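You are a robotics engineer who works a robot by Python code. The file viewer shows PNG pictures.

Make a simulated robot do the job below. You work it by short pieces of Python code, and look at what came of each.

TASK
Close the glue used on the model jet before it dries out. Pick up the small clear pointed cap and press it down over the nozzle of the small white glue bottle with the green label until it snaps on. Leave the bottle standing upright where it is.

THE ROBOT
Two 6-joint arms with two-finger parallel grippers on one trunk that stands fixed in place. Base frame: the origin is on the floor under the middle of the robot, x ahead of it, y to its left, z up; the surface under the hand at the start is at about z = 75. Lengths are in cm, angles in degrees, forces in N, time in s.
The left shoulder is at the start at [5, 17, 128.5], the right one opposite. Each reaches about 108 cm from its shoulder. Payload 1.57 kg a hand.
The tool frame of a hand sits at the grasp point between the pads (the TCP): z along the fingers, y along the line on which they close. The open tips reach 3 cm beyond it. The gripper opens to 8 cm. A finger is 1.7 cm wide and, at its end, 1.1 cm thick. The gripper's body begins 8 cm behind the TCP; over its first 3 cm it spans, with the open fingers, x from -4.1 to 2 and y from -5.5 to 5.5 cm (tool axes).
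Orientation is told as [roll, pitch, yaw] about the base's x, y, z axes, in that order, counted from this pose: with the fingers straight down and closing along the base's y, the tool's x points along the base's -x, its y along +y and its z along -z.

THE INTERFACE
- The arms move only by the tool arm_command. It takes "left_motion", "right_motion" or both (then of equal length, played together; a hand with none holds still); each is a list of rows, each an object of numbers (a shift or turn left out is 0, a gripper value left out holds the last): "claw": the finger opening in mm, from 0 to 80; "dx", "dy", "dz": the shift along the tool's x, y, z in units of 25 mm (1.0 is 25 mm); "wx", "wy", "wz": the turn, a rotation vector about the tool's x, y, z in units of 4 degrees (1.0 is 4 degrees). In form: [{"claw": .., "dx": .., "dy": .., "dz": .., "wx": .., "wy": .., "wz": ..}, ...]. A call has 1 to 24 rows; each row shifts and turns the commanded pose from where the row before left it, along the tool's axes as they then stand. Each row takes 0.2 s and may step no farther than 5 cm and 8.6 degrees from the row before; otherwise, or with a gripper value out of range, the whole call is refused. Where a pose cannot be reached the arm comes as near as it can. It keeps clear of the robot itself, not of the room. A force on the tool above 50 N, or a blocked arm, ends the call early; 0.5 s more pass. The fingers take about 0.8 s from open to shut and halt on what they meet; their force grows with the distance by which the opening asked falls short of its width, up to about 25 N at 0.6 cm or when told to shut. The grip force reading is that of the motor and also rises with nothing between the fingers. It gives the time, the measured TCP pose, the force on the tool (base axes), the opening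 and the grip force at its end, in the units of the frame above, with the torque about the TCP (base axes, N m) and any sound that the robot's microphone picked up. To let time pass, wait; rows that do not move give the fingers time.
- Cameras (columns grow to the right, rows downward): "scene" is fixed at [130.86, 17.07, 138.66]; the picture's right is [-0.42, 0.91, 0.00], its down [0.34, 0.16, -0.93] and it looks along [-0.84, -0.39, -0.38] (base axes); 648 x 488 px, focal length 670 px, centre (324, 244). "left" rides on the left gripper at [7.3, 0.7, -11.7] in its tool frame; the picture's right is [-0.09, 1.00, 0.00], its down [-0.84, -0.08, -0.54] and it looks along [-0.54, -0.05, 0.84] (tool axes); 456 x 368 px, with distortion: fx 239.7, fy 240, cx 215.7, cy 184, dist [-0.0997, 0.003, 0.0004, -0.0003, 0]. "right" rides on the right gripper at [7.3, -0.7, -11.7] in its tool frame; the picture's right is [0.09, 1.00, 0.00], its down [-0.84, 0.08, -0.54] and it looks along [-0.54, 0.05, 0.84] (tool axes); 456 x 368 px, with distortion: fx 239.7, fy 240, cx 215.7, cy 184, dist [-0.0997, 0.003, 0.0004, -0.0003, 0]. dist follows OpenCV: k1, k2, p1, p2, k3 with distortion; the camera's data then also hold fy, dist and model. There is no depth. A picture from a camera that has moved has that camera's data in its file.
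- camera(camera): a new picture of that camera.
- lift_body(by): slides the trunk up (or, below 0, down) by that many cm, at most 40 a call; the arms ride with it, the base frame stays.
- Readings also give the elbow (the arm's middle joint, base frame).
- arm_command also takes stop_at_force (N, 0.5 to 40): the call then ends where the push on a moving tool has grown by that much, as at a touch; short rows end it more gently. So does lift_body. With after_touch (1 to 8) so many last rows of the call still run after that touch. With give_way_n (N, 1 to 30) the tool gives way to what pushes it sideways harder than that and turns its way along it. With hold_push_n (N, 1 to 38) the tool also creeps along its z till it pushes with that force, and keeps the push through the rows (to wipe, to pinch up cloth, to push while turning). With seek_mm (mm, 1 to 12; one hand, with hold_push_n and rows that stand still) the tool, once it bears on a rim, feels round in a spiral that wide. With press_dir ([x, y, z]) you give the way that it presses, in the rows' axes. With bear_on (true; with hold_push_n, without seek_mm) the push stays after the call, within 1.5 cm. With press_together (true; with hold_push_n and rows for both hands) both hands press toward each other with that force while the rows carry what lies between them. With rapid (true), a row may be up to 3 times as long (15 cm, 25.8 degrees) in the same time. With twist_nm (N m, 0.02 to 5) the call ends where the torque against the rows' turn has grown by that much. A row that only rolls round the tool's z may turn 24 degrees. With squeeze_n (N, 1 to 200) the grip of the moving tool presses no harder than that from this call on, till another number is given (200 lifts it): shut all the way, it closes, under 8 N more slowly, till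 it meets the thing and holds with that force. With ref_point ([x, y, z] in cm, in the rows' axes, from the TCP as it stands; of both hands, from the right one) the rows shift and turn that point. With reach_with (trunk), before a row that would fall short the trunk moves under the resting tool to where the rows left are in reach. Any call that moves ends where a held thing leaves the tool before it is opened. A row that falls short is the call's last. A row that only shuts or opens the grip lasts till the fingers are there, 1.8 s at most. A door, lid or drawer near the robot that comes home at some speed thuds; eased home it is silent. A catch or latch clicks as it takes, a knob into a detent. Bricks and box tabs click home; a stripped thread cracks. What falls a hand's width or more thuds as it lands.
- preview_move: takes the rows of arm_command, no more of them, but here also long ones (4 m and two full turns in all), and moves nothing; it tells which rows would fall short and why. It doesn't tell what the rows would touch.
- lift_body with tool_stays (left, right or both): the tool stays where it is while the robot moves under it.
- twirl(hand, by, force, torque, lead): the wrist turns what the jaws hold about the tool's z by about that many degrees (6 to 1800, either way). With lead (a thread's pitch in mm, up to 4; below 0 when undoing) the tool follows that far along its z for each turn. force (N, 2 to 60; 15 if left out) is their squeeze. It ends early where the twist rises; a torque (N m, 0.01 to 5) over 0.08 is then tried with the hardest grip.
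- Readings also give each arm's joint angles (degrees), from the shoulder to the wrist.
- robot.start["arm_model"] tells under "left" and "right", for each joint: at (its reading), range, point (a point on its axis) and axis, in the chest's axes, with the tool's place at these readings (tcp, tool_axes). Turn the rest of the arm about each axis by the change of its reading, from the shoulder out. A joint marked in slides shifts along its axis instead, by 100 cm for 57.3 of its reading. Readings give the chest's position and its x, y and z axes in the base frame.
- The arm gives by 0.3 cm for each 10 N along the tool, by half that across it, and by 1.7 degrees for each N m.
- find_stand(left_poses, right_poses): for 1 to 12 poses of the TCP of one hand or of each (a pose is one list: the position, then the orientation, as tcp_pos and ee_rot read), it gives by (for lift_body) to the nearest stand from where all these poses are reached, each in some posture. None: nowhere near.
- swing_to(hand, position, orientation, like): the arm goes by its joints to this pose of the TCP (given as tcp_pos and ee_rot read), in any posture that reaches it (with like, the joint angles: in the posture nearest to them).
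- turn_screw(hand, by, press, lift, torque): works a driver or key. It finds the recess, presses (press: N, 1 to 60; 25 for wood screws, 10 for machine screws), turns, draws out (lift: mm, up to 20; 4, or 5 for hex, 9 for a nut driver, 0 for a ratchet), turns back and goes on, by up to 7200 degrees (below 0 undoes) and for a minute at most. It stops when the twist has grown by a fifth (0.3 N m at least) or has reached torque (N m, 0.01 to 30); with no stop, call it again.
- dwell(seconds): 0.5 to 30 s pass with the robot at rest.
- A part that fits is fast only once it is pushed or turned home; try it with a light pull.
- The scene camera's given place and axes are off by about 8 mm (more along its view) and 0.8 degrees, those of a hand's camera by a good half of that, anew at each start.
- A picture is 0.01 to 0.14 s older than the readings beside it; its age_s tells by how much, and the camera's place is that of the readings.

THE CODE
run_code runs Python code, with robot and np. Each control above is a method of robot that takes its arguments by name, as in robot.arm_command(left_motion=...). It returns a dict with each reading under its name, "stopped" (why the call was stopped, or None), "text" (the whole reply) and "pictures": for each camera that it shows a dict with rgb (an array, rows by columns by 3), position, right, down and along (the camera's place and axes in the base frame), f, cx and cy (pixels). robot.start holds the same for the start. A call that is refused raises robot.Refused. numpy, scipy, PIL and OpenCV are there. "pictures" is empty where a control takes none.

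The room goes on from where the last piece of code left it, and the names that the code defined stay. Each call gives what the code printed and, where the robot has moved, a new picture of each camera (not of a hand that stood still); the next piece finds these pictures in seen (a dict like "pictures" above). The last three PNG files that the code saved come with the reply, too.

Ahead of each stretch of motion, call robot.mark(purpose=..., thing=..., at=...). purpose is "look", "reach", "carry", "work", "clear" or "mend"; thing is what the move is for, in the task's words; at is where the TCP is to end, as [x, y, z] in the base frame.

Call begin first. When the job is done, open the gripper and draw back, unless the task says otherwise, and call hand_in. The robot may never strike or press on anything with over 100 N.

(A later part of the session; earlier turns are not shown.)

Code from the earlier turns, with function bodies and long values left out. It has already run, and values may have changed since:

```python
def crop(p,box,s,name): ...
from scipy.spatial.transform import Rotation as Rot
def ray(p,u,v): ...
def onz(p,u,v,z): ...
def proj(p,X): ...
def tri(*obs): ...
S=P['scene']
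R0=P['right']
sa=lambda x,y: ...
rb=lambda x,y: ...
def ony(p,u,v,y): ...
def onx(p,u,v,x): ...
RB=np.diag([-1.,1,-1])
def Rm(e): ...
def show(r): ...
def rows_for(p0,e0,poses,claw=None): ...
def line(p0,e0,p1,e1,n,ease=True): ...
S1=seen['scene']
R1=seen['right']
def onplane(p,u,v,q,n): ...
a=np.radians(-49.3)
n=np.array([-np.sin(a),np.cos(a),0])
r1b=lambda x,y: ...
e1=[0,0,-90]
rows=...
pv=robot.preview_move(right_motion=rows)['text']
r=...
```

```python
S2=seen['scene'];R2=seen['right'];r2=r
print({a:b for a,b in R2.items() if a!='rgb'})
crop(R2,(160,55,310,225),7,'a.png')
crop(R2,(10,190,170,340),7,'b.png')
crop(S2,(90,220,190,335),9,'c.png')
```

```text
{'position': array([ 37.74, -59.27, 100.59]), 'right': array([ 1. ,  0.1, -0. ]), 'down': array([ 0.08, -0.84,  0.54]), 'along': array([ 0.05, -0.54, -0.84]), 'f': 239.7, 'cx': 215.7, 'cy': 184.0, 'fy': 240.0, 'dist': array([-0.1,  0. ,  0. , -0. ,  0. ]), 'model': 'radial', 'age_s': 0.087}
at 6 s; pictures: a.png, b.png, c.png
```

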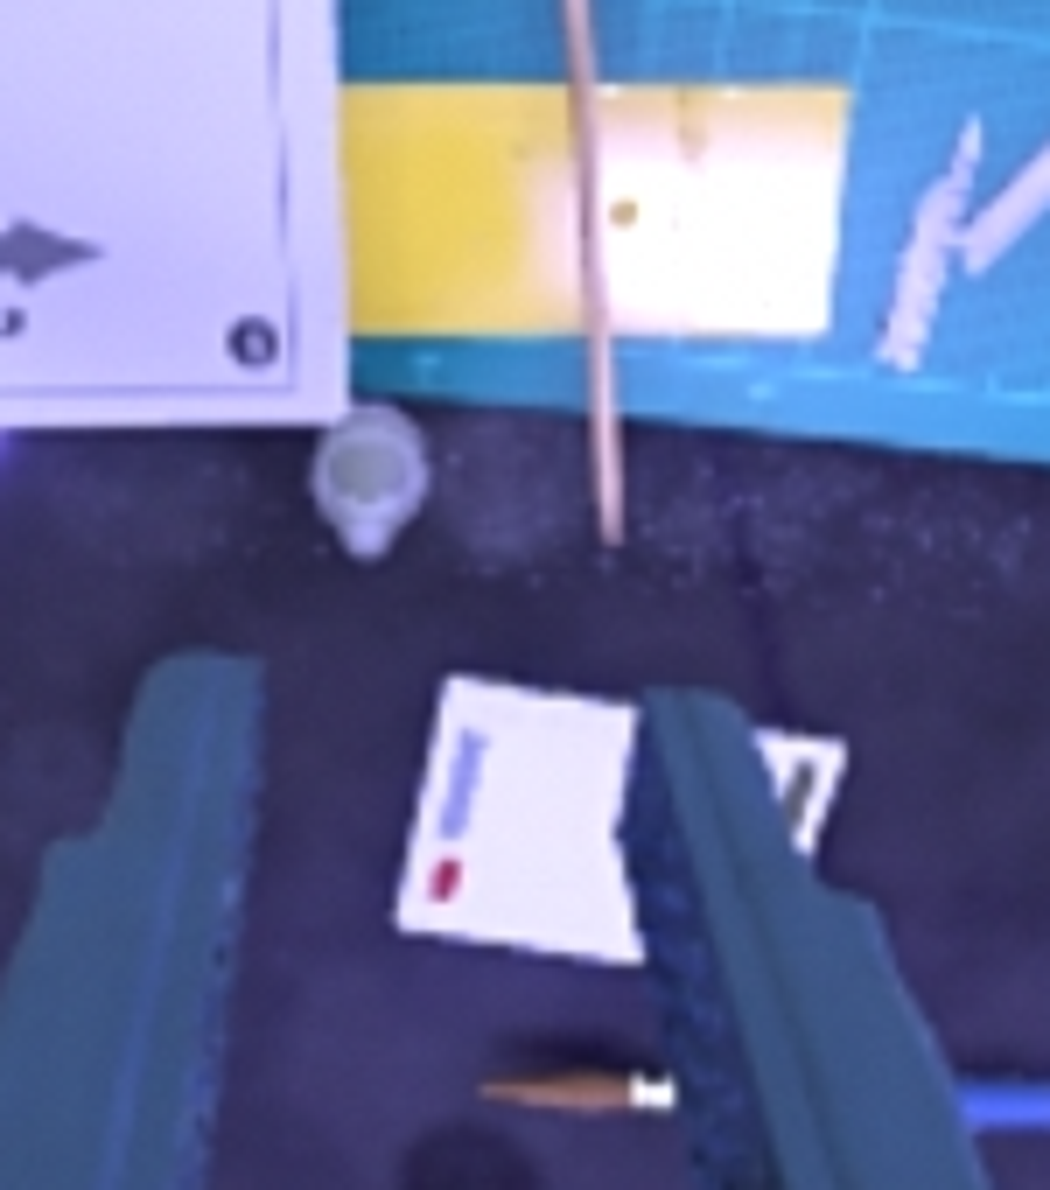

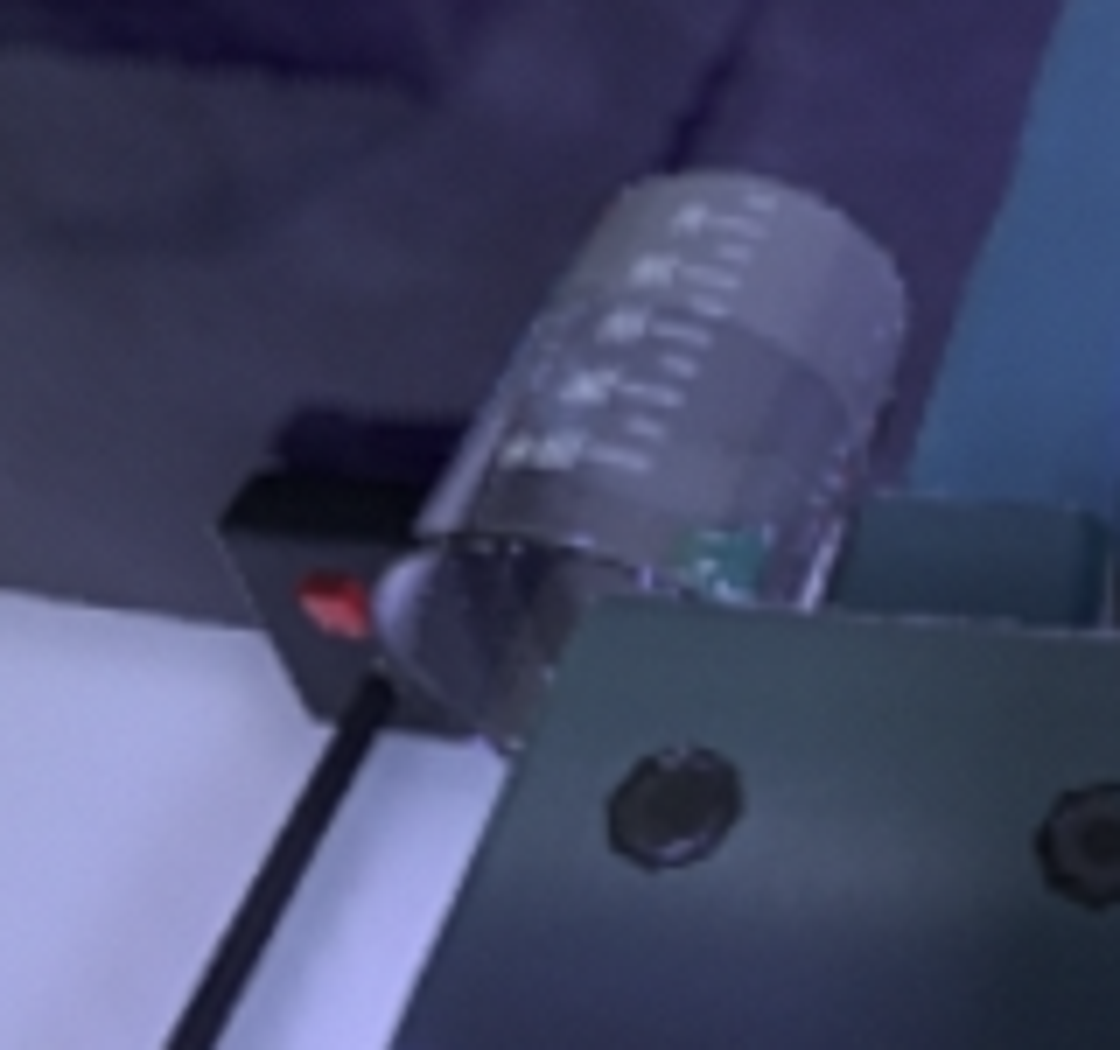

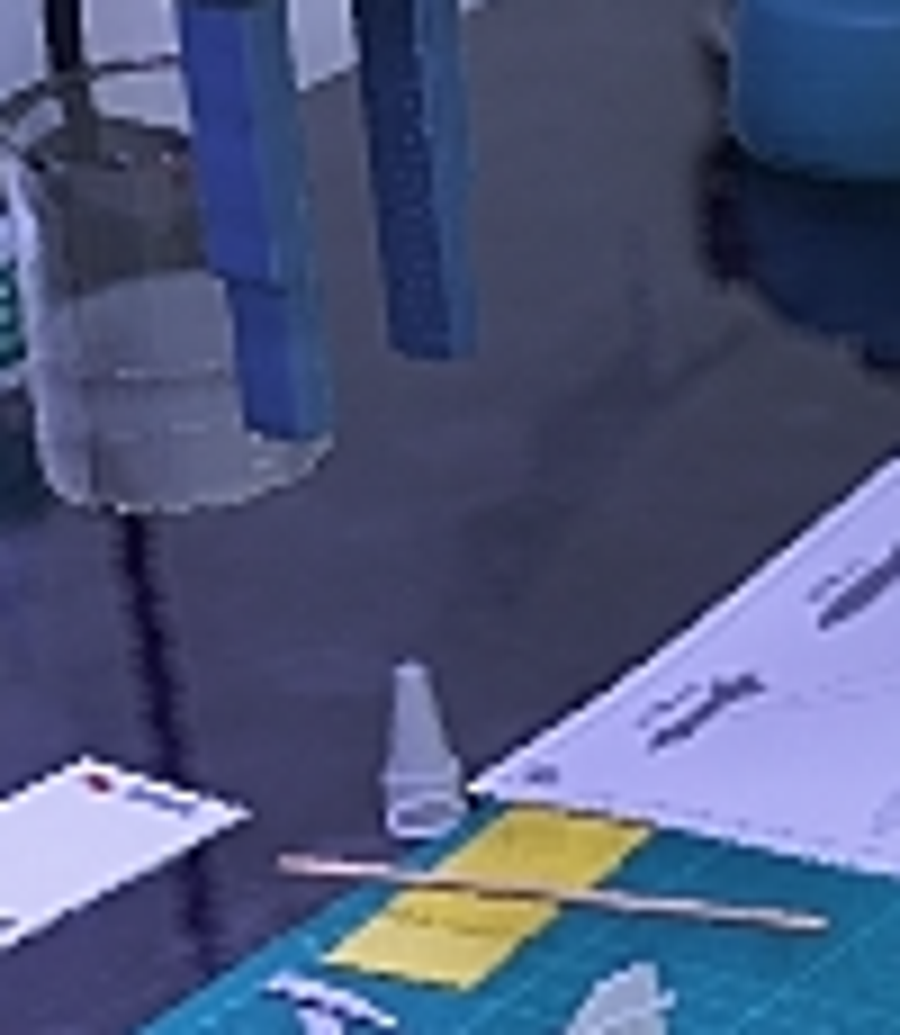

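```python
from scipy.optimize import least_squares
r2a=lambda x,y:(R2,160+x/7-.5,55+y/7-.5)
r2b=lambda x,y:(R2,10+x/7-.5,190+y/7-.5)
s2c=lambda x,y:(S2,90+x/9-.5,220+y/9-.5)
s1c=lambda x,y:(S1,70+x/14-.5,215+y/14-.5)
OBS={'c1':[sa(347,729),rb(484,449),r1b(120,327),r2a(394,930)],
'c2':[sa(477,772),rb(626,465),r1b(449,370),r2a(447,675)],
'c3':[sa(285,878),rb(628,655),r1b(504,788),r2a(848,741)],
'c4':[sa(153,829),rb(497,638),r1b(203,746)],
'red':[sa(354,748),rb(517,473),r1b(199,385),r2a(445,880)],
'dot':[sa(702,743),rb(768,375),r1b(768,150),r2a(253,342)],
'y1':[sa(645,910),rb(896,613),r2a(851,88)],
'y2':[sa(530,887),rb(803,617),r1b(897,717),r2a(828,337)],
'pick':[sa(497,810),rb(705,540),r1b(636,545),r2a(612,548)],
'brush':[sa(213,720),rb(404,503),r2a(478,1089)],
'captip':[sa(598,657),rb(693,446),r1b(553,358),r2a(367,540)],
'capbase':[sa(612,778),rb(718,428),r1b(672,272),r2a(370,459)],
'switch':[s1c(568,338),r2b(333,607)],
}
def W(r,t): return np.array(r['right_tcp_pos'])+Rm(r['right_ee_rot'])@np.array(t,float)
FIX=[(W(r2,[0.85,-1.8,3]),r2a(265,657),2.),(W(r2,[0.85,1.8,3]),r2a(642,688),2.),
(W(r2,[0.85,-1.8,3]),s2c(450,362),1.),(W(r2,[-0.85,-1.8,3]),s2c(392,352),1.),(W(r2,[0.85,1.8,3]),s2c(325,428),1.)]
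def corr(p,x):
    c=x[:6] if 'dist' in p else x[6:12]
    M=np.array([p['right'],p['down'],p['along']]).T
    N=M@Rot.from_rotvec(c[3:],degrees=True).as_matrix()
    q=dict(p);q['position']=p['position']+M@c[:3];q['right'],q['down'],q['along']=N.T
    return q
def BA():
    names=list(OBS);x0=np.r_[np.zeros(12),np.concatenate([tri(*OBS[n])[0] for n in names])]
    def res(x):
        out=list(x[:12]/np.array([.3]*3+[.35]*3+[.6,.6,1.]+[.6]*3))
        for i,n in enumerate(names):
            for p,u,v in OBS[n]: out+=list((proj(corr(p,x),x[12+3*i:15+3*i])-[u,v])/.6)
        for X,(p,u,v),s in FIX: out+=list((proj(corr(p,x),X)-[u,v])/s)
        return np.array(out)
    s=least_squares(res,x0,loss='soft_l1');C=np.sqrt(np.diag(np.linalg.inv(s.jac.T@s.jac)))
    print('cam',s.x[:12],'sd',C[:12],'rms',np.sqrt(np.mean(s.fun**2)))
    pts={n:s.x[12+3*i:15+3*i] for i,n in enumerate(names)}
    for i,n in enumerate(names): print(n,pts[n],C[12+3*i:15+3*i],np.array([proj(corr(p,s.x),pts[n])-[u,v] for p,u,v in OBS[n]]).ravel().round(1))
    print([proj(corr(p,s.x),X)-[u,v] for X,(p,u,v),_ in FIX])
    return s.x[:12],pts
cx,pts=BA()
zt=pts['red'][2];Sc=corr(S,cx)
print('bottle',onz(Sc,*sa(262,432)[1:],zt),'beaker',onz(Sc,*sa(425,495)[1:],zt))
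print('neck',tri((Sc,*s1c(408,320)[1:]),(corr(R2,cx),*r2b(378,690)[1:])))
```

```text
cam [-0.3  -0.04 -0.07  0.84 -0.2  -0.01  0.01  0.19  0.96  0.08  0.09 -0.28] sd [0.11 0.08 0.14 0.14 0.24 0.25 0.51 0.55 1.2  0.24 0.25 0.43] rms 0.4728414499481264
c1 [ 38.85 -75.63  74.98] [0.09 0.14 0.19] [ 0.1  0.1  0.2 -0.2 -0.1  0.1  0.1  0. ]
c2 [ 39.23 -70.56  74.94] [0.08 0.11 0.19] [-0.1 -0.1 -0.   0.3  0.1 -0.1 -0.1  0. ]
c3 [ 46.25 -71.12  74.88] [0.11 0.13 0.19] [ 0.2  0.   0.  -0.2  0.1 -0.1  0.3  0.2]
c4 [ 45.89 -76.19  75.  ] [0.13 0.16 0.2 ] [ 0.2  0.2 -0.2 -0.2 -0.   0.2]
red [ 39.66 -74.54  74.97] [0.09 0.14 0.19] [ 0.5  0.1  0.  -0.   0.1 -0.1  0.2  0.4]
dot [ 35.76 -65.29  75.42] [0.05 0.07 0.19] [-0.1 -0.1 -0.1 -0.1  0.3  0.  -0.   0.1]
y1 [ 43.86 -60.88  75.15] [0.1  0.09 0.19] [-0.5 -0.  -0.1  0.4 -0.3 -0.3]
y2 [ 44.25 -64.36  75.2 ] [0.1  0.09 0.18] [-0.   0.1 -0.4  0.2  0.1  0.2 -0.3 -0.2]
pick [ 41.52 -67.87  75.48] [0.08 0.1  0.19] [-0.4 -0.2 -0.9 -0.1  0.3 -0.  -0.  -0.3]
brush [ 40.78 -78.73  75.47] [0.12 0.17 0.22] [ 0.4  0.1 -0.1 -0.3  0.4  0.2]
captip [ 37.65 -67.03  78.61] [0.06 0.08 0.17] [ 0.   0.1 -0.2 -0.  -0.1  0.2 -0.1 -0.2]
capbase [ 37.66 -67.09  74.8 ] [0.07 0.09 0.19] [-0.3 -0.2  0.7 -0.4  0.1 -0.   0.1  0.3]
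switch [ 14.02 -94.37  77.11] [0.76 0.92 0.61] [-0.2 -0.2 -0.  -0.2]
[array([-0.45, -0.11]), array([-1.42, -0.05]), array([0.13, 0.21]), array([-0.42, -0.16]), array([ 1.76, -0.19])]
bottle [ 23.44 -93.22  74.97] beaker [ 25.06 -84.88  74.97]
neck (array([ 13.9 , -98.13,  76.76]), array([0.09, 0.09]))
at 6 s; pictures: none, as the robot has not moved
```

```python
Q=corr(R2,cx)
print('paper',onz(Q,*r2a(352,421)[1:],75.4),onz(Q,*r2a(100,428)[1:],75.4),'mat',onz(Q,*r2a(500,410)[1:],75.2))
print('cap w',onz(Q,*r2a(311,475)[1:],76),onz(Q,*r2a(428,475)[1:],76))
def go(p,e,n,claw=None,**kw):
    global r
    p=list(p)+([r['right_tcp_pos'][2]] if len(p)==2 else [])
    rows=rows_for(r['right_tcp_pos'],r['right_ee_rot'],line(r['right_tcp_pos'],r['right_ee_rot'],p,e,n),claw=claw)
    r=robot.arm_command(right_motion=rows,**kw);show(r)
robot.mark(purpose='reach',thing='small clear pointed cap',at=[37.66,-67.05,78.5])
go([37.66,-67.05],[0,0,-82],3,claw=30)
r=robot.lift_body(by=78.5-r['right_tcp_pos'][2],stop_at_force=5);show(r)
```

```text
paper [ 37.31 -66.33  75.4 ] [ 33.5  -66.78  75.4 ] mat [ 39.53 -65.99  75.2 ]
cap w [ 36.77 -67.03  76.  ] [ 38.52 -66.86  76.  ]
{'stopped': None, 'time': 7.3, 'right_tcp_pos': [37.53, -67.21, 88.77], 'right_ee_rot': [0.3, 0.0, -82.0], 'right_ft_force': [-0.3, 0.6, -0.6], 'right_torque': [0.02, -0.01, 0.04], 'right_grip_width': 2.99, 'right_grip_force': 0.0, 'right_joint angles': [57.2, 0.0, 5.7, 5.6, 0.3, -89.8, 24.9], 'right_elbow': [31.99, -58.45, 111.19], "right joints allow a turn about the tool's z of": [140.0, -190.0], 'chest position': [0.2, -0.02, 110.86]}
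{'stopped': None, 'time': 14.4, 'right_tcp_pos': [37.48, -67.07, 78.53], 'right_ee_rot': [0.3, 0.0, -82.0], 'right_ft_force': [0.3, 0.6, -0.4], 'right_torque': [0.01, -0.01, -0.01], 'right_grip_width': 2.99, 'right_grip_force': 0.0, 'right_joint angles': [57.2, 0.0, 5.7, 5.6, 0.3, -89.8, 24.9], 'right_elbow': [32.05, -58.85, 100.68], 'chest position': [0.21, -0.06, 100.58]}
at 14 s; pictures: scene, right, left
```

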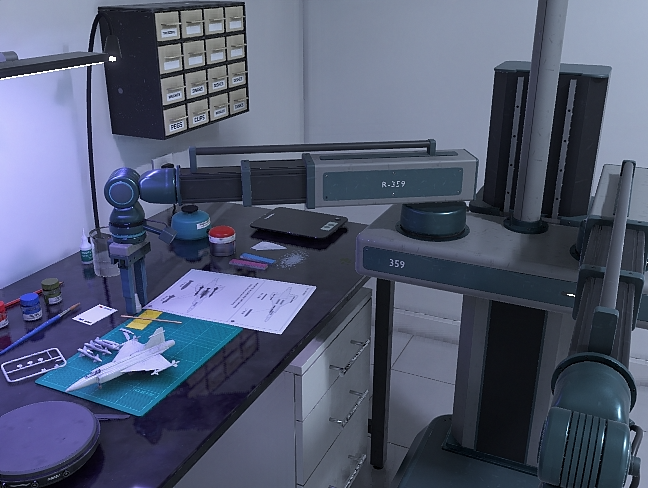

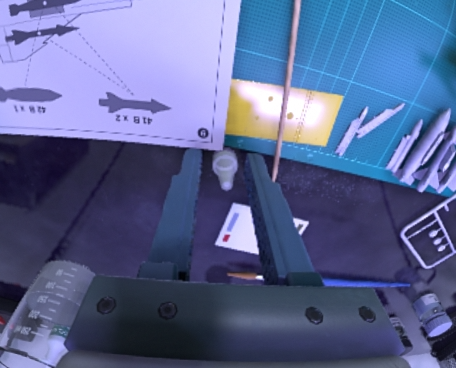

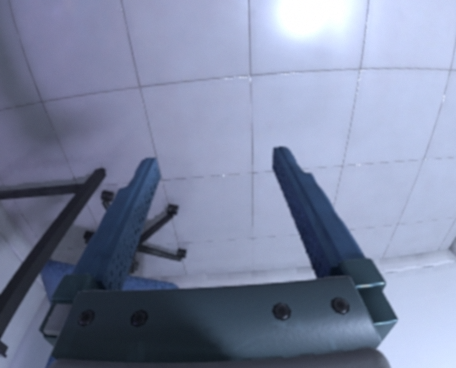

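```python
S3=seen['scene'];R3=seen['right'];r3=r
crop(R3,(170,110,320,290),6,'a.png')
crop(R3,(185,130,270,205),13,'b.png')
crop(S3,(110,275,165,330),18,'c.png')
```

```text
at 14 s; pictures: a.png, b.png, c.png
```

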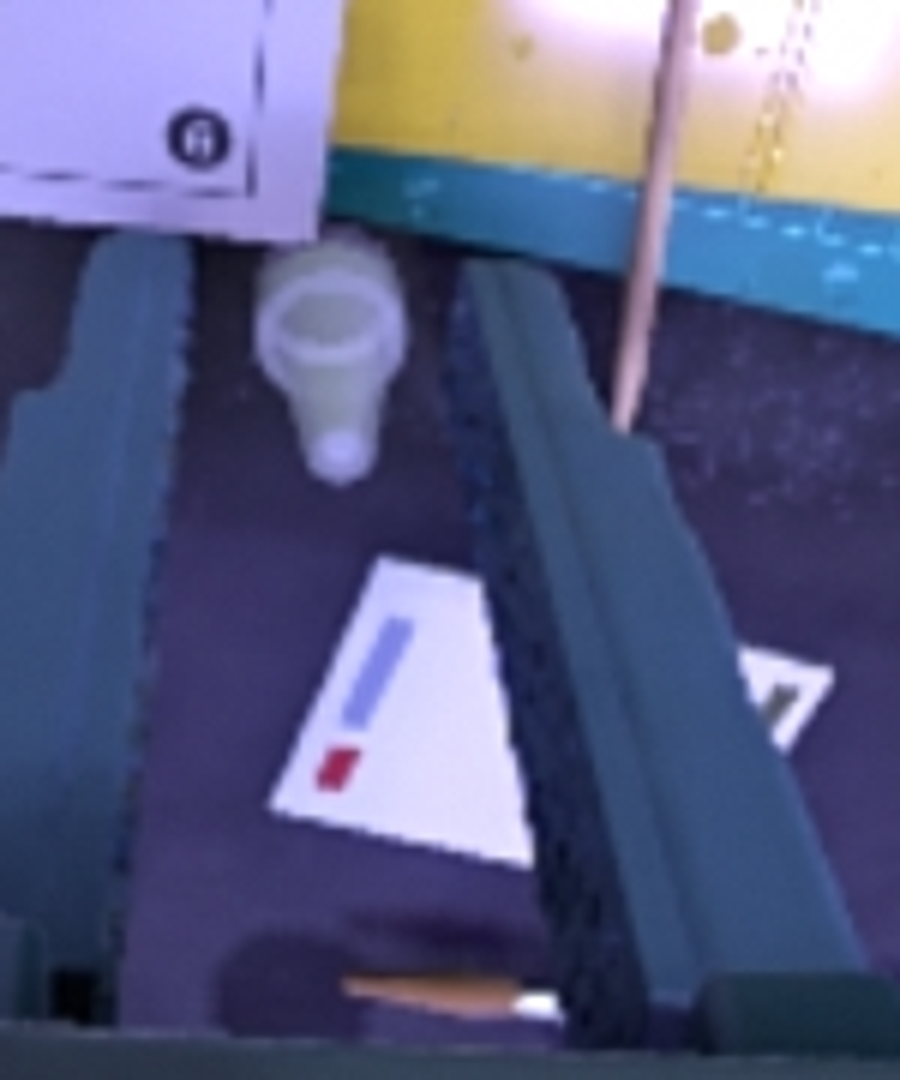

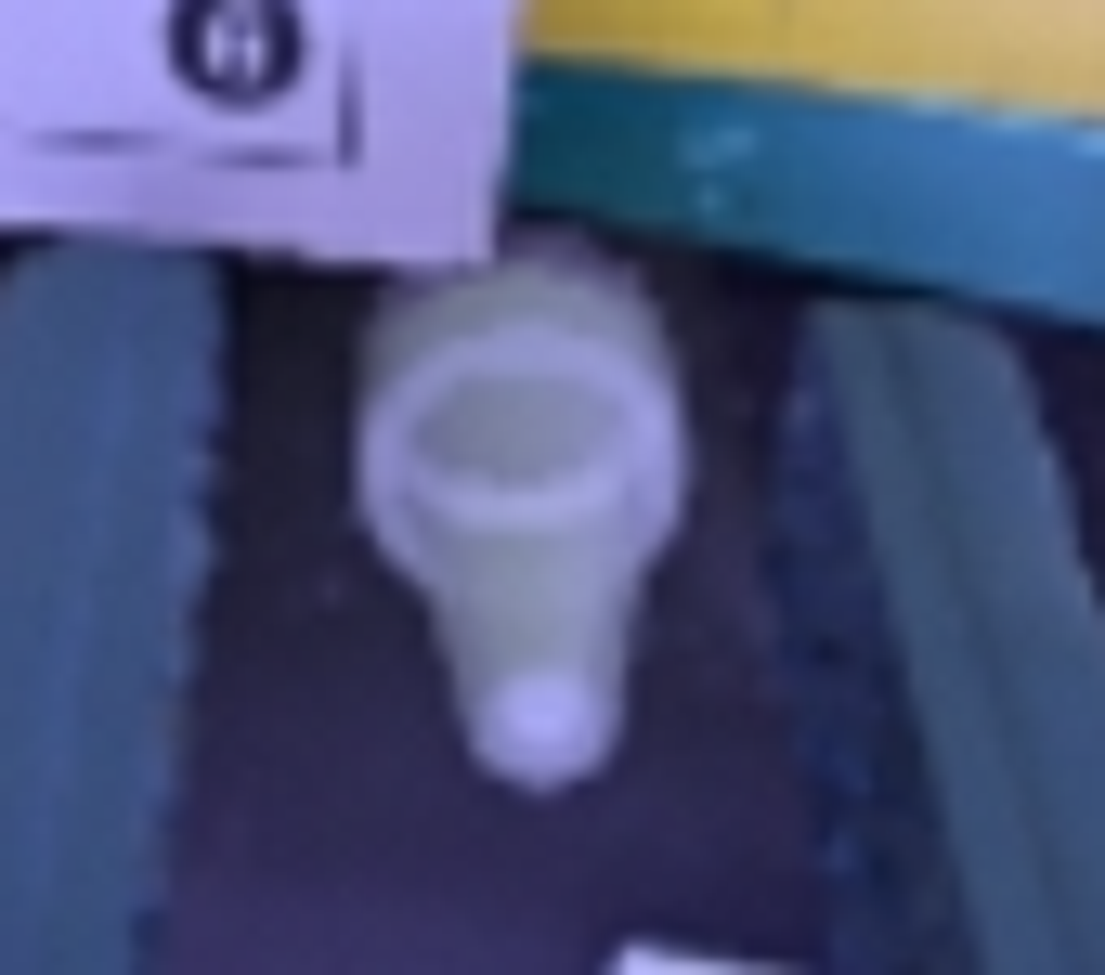

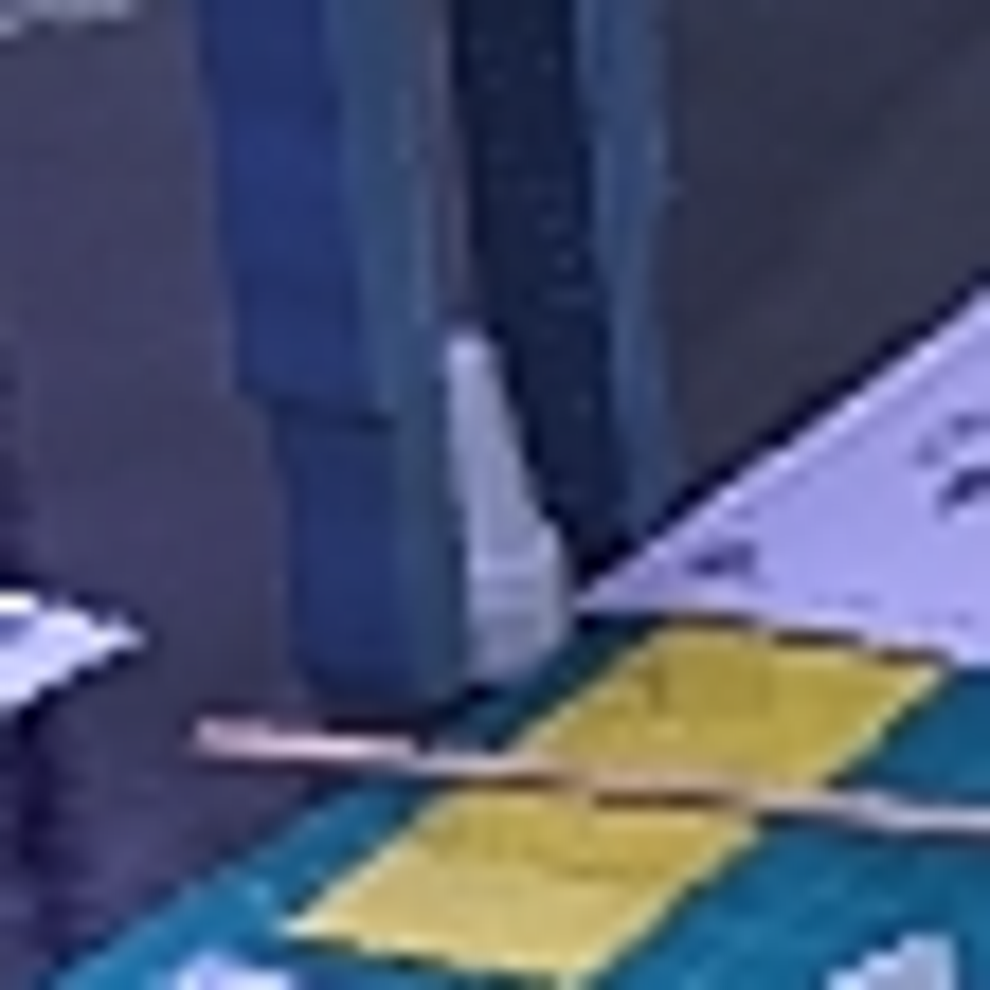

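```python
r3a=lambda x,y:(R3,170+x/6-.5,110+y/6-.5)
r3b=lambda x,y:(R3,185+x/13-.5,130+y/13-.5)
s3c=lambda x,y:(S3,110+x/18-.5,275+y/18-.5)
for n,uv in dict(c1=(268,809),c2=(380,556),c3=(835,667),red=(338,768),dot=(199,139),brush=(338,986)).items(): OBS[n].append(r3a(*uv))
OBS['captip'].append(r3b(543,728))
OBS['capbase'].append(r3b(520,365))
OBS['capring']=[r3b(522,467),r2a(370,476),r1b(638,295),sa(608,742)]
FIX+=[(W(r3,[0.85,-1.5,3]),r3a(192,236),2.),(W(r3,[0.85,1.5,3]),r3a(464,260),2.)]
cx,pts=BA()
def T(r,X): return Rm(r['right_ee_rot']).T@(np.array(X)-r['right_tcp_pos'])
for n in('captip','capring','capbase'): print(n,T(r3,pts[n]))
```

```text
cam [-0.47 -0.08 -0.02  0.87  0.09 -0.09 -0.07  0.11  1.8   0.12  0.02 -0.53] sd [0.05 0.07 0.12 0.12 0.17 0.23 0.51 0.53 1.33 0.24 0.26 0.44] rms 0.5404267645750961
c1 [ 38.86 -75.51  75.  ] [0.08 0.12 0.17] [ 0.1  0.3  0.2 -0.3  0.   0.1  0.4 -0.2 -0.3  0.4]
c2 [ 39.21 -70.46  75.08] [0.07 0.09 0.17] [-0.1 -0.3 -0.2  0.3 -0.1  0.1  0.1  0.2 -0.2 -0.5]
c3 [ 46.17 -71.04  74.93] [0.1  0.1  0.17] [ 0.1  0.1 -0.2 -0.5 -0.1 -0.2  0.1  0.2  0.4 -0.2]
c4 [ 45.84 -76.04  75.05] [0.12 0.14 0.19] [ 0.2  0.2 -0.2 -0.3 -0.   0.3]
red [ 39.67 -74.42  75.02] [0.08 0.11 0.17] [ 0.4  0.3  0.1 -0.1  0.2  0.   0.4  0.2 -0.3  0.2]
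dot [ 35.74 -65.27  75.55] [0.04 0.07 0.18] [-0.2 -0.2 -0.3 -0.1  0.1  0.2  0.2  0.5 -0.2 -0.6]
y1 [ 43.76 -60.83  75.25] [0.08 0.08 0.18] [-0.3 -0.  -0.2  0.2 -0.2 -0.3]
y2 [ 44.17 -64.3   75.28] [0.08 0.08 0.17] [ 0.   0.1 -0.5  0.1  0.1  0.2 -0.2 -0.1]
pick [ 41.47 -67.79  75.56] [0.07 0.09 0.17] [-0.3 -0.2 -1.  -0.2  0.3 -0.   0.1 -0.3]
brush [ 40.77 -78.59  75.54] [0.1  0.13 0.17] [ 0.3  0.1 -0.2 -0.4  0.4  0.1  0.  -0. ]
captip [ 37.62 -66.97  78.68] [0.05 0.07 0.15] [ 0.1  0.1 -0.2 -0.2  0.1  0.1  0.1 -0.1 -0.   0.1]
capbase [ 37.64 -67.02  74.9 ] [0.06 0.07 0.17] [-0.3 -0.1  0.7 -0.4  0.3  0.1  0.4  0.2 -0.4  0.1]
switch [ 14.33 -94.08  77.2 ] [0.66 0.82 0.57] [-0.1 -0.1 -0.  -0.1]
capring [ 37.62 -67.    76.07] [0.05 0.08 0.17] [-0.1 -0.3  0.1  0.9  0.3  0.2 -0.2 -0.2]
[array([0.76, 0.41]), array([-0.09,  0.6 ]), array([0.1 , 0.36]), array([-0.48, -0.05]), array([ 1.6 , -0.04]), array([-0.35, -0.17]), array([-1.14, -0.34])]
captip [ 0.08  0.15 -0.15]
capring [0.05 0.14 2.46]
capbase [0.03 0.15 3.63]
at 14 s; pictures: none, as the robot has not moved
```

```python
r=robot.arm_command(right_motion=[{'claw':0}],squeeze_n=22);show(r)
R4=r['pictures'].get('right') or robot.camera(camera='right')['pictures']['right'];r4=r
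crop(R4,(185,130,270,205),13,'b.png')
```

```text
{'stopped': None, 'time': 16.1, 'right_tcp_pos': [37.53, -67.07, 78.54], 'right_ee_rot': [0.2, -0.3, -82.1], 'right_ft_force': [-0.3, 0.6, -0.6], 'right_mean force': [-0.2, 0.19, 0.06], 'right_torque': [0.0, 0.03, 0.03], 'right_grip_width': 1.67, 'right_grip_force': 17.6, 'right_joint angles': [57.1, 0.0, 5.6, 5.5, 0.1, -89.6, 25.0], 'right_elbow': [31.99, -58.76, 100.49], "right joints allow a turn about the tool's z of": [140.0, -190.0], 'chest position': [0.21, -0.06, 100.58]}
at 16 s; pictures: scene, right, b.png
```

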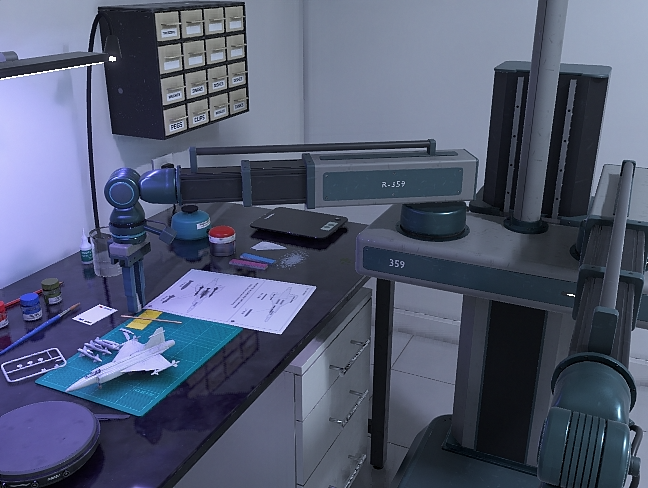

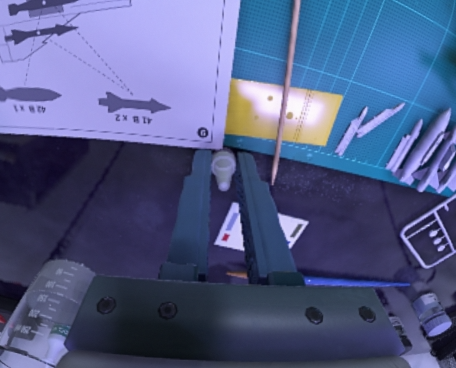

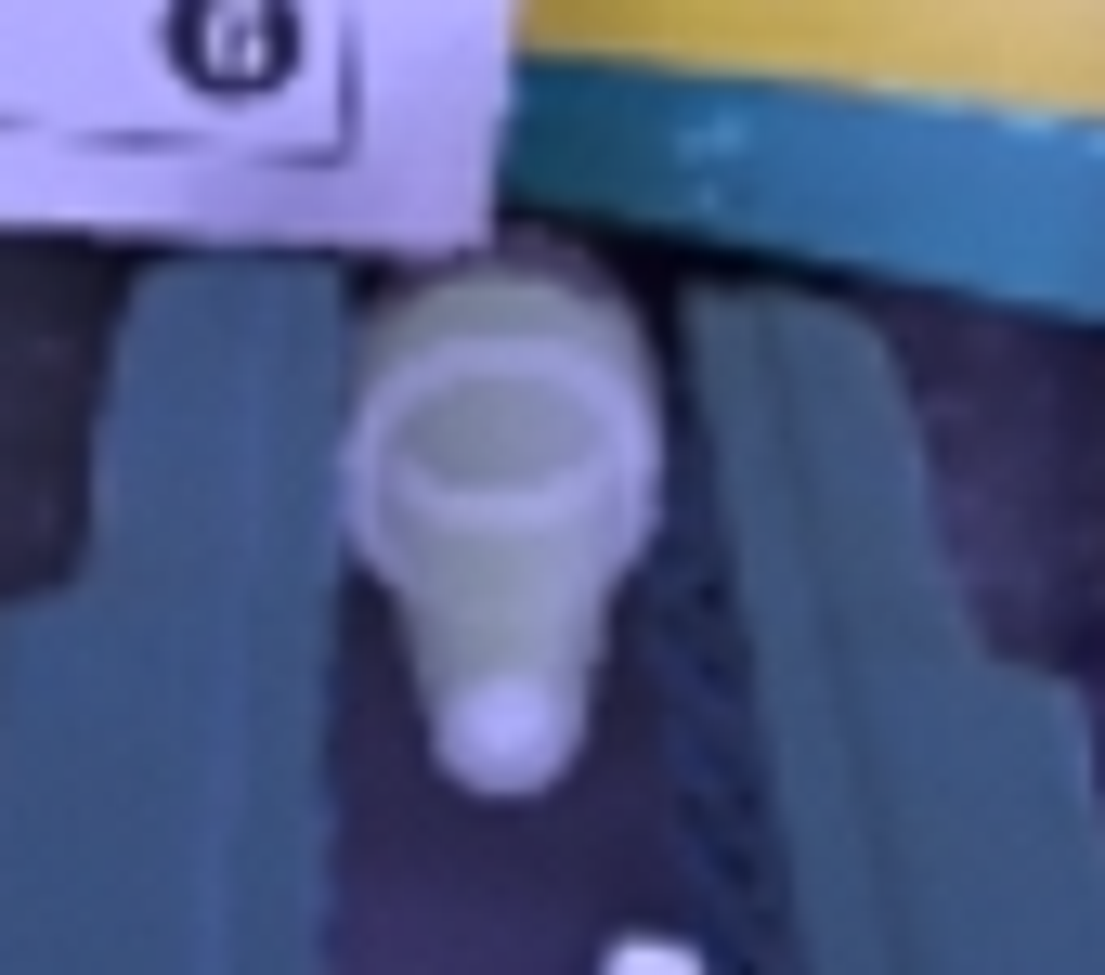

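```python
Sc=corr(S,cx)
bulb=tri((Sc,154,431),(corr(R0,cx),136,2),(corr(R2,cx),155,116));print('bulb mirror',bulb,150-bulb[0][2])
nb=tri((Sc,*s1c(408,320)[1:]),(corr(R2,cx),*r2b(378,690)[1:]))[0]
d=bulb[0]-nb;n=np.array([-d[1],d[0],0])
for uv in[(97,228),(93,180),(90,130),(89,100),(89,70),(91,40),(100,14),(112,59),(112,62)]: print(uv,onplane(Sc,*uv,nb,n))
B=onz(Sc,*sa(262,432)[1:],75);print('bottle',B,'tip',ony(Sc,*sa(234,197)[1:],B[1]))
K=onz(Sc,*sa(425,495)[1:],75);print('beaker',K,ony(Sc,*sa(393,228)[1:],K[1]),'wall',onz(Sc,*sa(0,458)[1:],75))
robot.mark(purpose='carry',thing='small clear pointed cap',at=[23.5,-93.1,88.2])
r=robot.lift_body(by=88.2-r['right_tcp_pos'][2]);show(r)
```

```text
bulb mirror (array([ 20.46, -81.32,  28.81]), array([0.06, 0.2 , 0.25])) 121.19187634516459
(97, 228) [ 14.16 -97.99  79.19]
(93, 180) [ 14.56 -96.93  91.61]
(90, 130) [ 15.16 -95.34 103.8 ]
(89, 100) [ 15.64 -94.07 110.75]
(89, 70) [ 16.27 -92.41 117.43]
(91, 40) [ 17.19 -89.97 123.86]
(100, 14) [ 19.06 -85.01 129.29]
(112, 59) [ 20.13 -82.19 120.74]
(112, 62) [ 20.08 -82.32 120.13]
bottle [ 23.54 -93.08  75.  ] tip [ 23.37 -93.08  83.26]
beaker [ 25.09 -84.82  75.  ] [ 25.06 -84.82  84.19] wall [ 28.89 -99.19  75.  ]
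{'stopped': None, 'time': 17.8, 'right_tcp_pos': [37.5, -67.14, 88.09], 'right_ee_rot': [0.2, -0.3, -82.1], 'right_ft_force': [-0.3, 0.7, -0.2], 'right_torque': [0.02, -0.01, 0.03], 'right_grip_width': 1.67, 'right_grip_force': 18.1, 'right_joint angles': [57.2, 0.0, 5.6, 5.5, 0.1, -89.6, 25.0], 'right_elbow': [31.62, -58.71, 110.36], 'chest position': [0.2, -0.16, 110.23]}
at 18 s; pictures: scene, right, left
```

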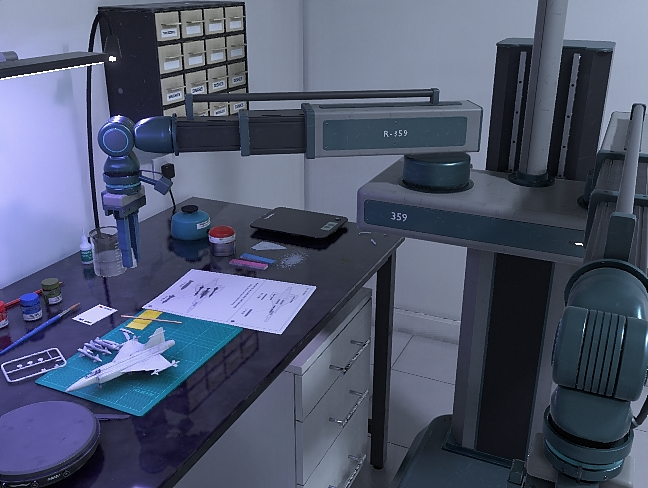

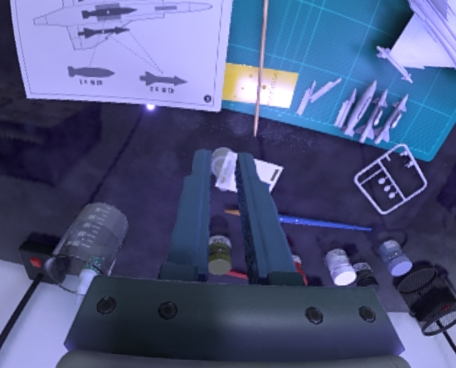

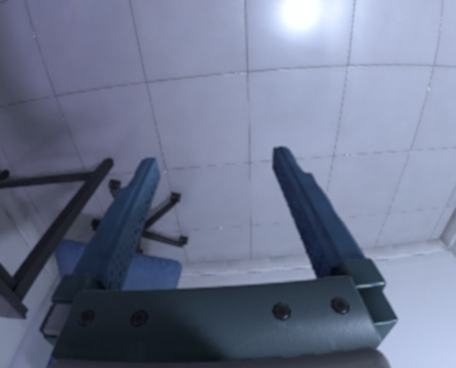

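```python
R5=seen['right'];r5=r
print('wall',onz(corr(R2,cx),*r2b(100,605)[1:],75),onz(corr(R2,cx),390,298,75))
p0=np.array(r['right_tcp_pos']);z=p0[2]
c=np.array([35.5,-86,z]);p1=np.array([29.8,-91.2,z])
L=line(p0,r['right_ee_rot'],p1,[0,0,-98],12)
poses=[]
for i,(q,Qq) in enumerate(L):
    s=(i+1)/12;s=s*s*(3-2*s)
    poses.append(((1-s)**2*p0+2*s*(1-s)*c+s*s*p1,Qq))
print('min dist to beaker',min(np.linalg.norm(q[:2]-K[:2]) for q,_ in poses))
rows=rows_for(p0,r['right_ee_rot'],poses)
pv=robot.preview_move(right_motion=rows)['text'];print(pv)
if 'every row' in pv:
    r=robot.arm_command(right_motion=rows);show(r)
```

```text
wall [  4.88 -98.86  75.  ] [ 76.59 -98.53  75.  ]
min dist to beaker 7.782215240301314
every row is in reach
{'stopped': None, 'time': 19.8, 'right_tcp_pos': [34.08, -84.28, 88.12], 'right_ee_rot': [0.0, 0.2, -91.3], 'right_ft_force': [-1.0, -0.4, 0.2], 'right_torque': [-0.01, -0.02, -0.03], 'right_grip_width': 1.56, 'right_grip_force': 25.4, 'right_joint angles': [66.7, 0.0, 9.5, 9.4, 0.3, -90.1, 24.5], 'right_elbow': [29.94, -74.99, 110.26], 'right hand out of reach, approached as far as the arm can': "row 7 (row 7: the arm can't take that pose from this posture; short by 1.1 cm and 1.0 degrees)", "right joints allow a turn about the tool's z of": [140.0, -190.0], 'chest position': [0.19, -0.18, 110.24]}
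at 20 s; pictures: scene, right
```

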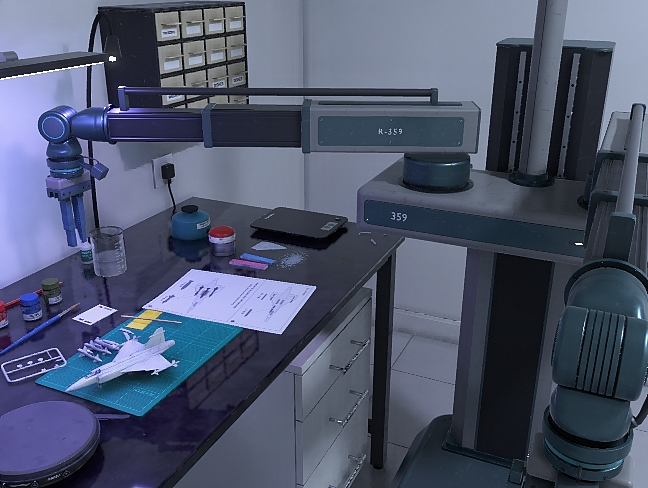

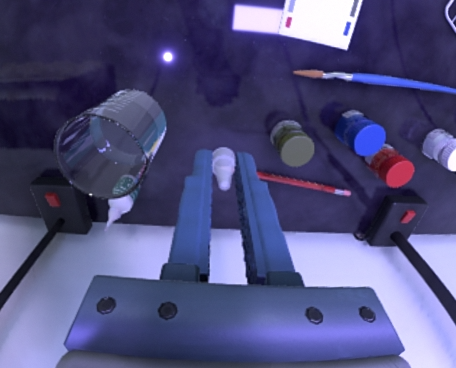

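```python
print(r['text'])
R6=seen['right'];S6=seen['scene'];r6=r
crop(R6,(185,130,270,205),13,'b.png')
crop(R6,(20,80,180,250),6,'a.png')
crop(S6,(50,205,130,285),13,'c.png')
```

```text
time: 19.8
left_tcp_pos: [79.37, 16.84, 88.33]
left_ee_rot: [0.1, 0.1, 0.0]
left_ft_force: [0.6, -0.7, 0.9]
left_torque: [-0.03, -0.01, 0.0]
left_grip_width: 8.04
left_grip_force: 0.1
left_joint angles: [0.0, 0.0, 8.9, 10.8, 0.0, -90.1, 0.0]
left_elbow: [69.21, 16.87, 110.49]
right_tcp_pos: [34.08, -84.28, 88.12]
right_ee_rot: [0.0, 0.2, -91.3]
right_ft_force: [-1.0, -0.4, 0.2]
right_torque: [-0.01, -0.02, -0.03]
right_grip_width: 1.56
right_grip_force: 25.4
right_joint angles: [66.7, 0.0, 9.5, 9.4, 0.3, -90.1, 24.5]
right_elbow: [29.94, -74.99, 110.26]
right hand out of reach, approached as far as the arm can: row 7 (row 7: the arm can't take that pose from this posture; short by 1.1 cm and 1.0 degrees)
right joints allow a turn about the tool's z of: [140.0, -190.0]
trunk travel left (down, up): [-60.8, 36.2]
chest position: [0.19, -0.18, 110.24]
chest axes: [[1.0, 0.0, -0.0012], [0.0, 1.0, 0.001], [0.0012, -0.001, 1.0]]
at 20 s; pictures: b.png, a.png, c.png
```

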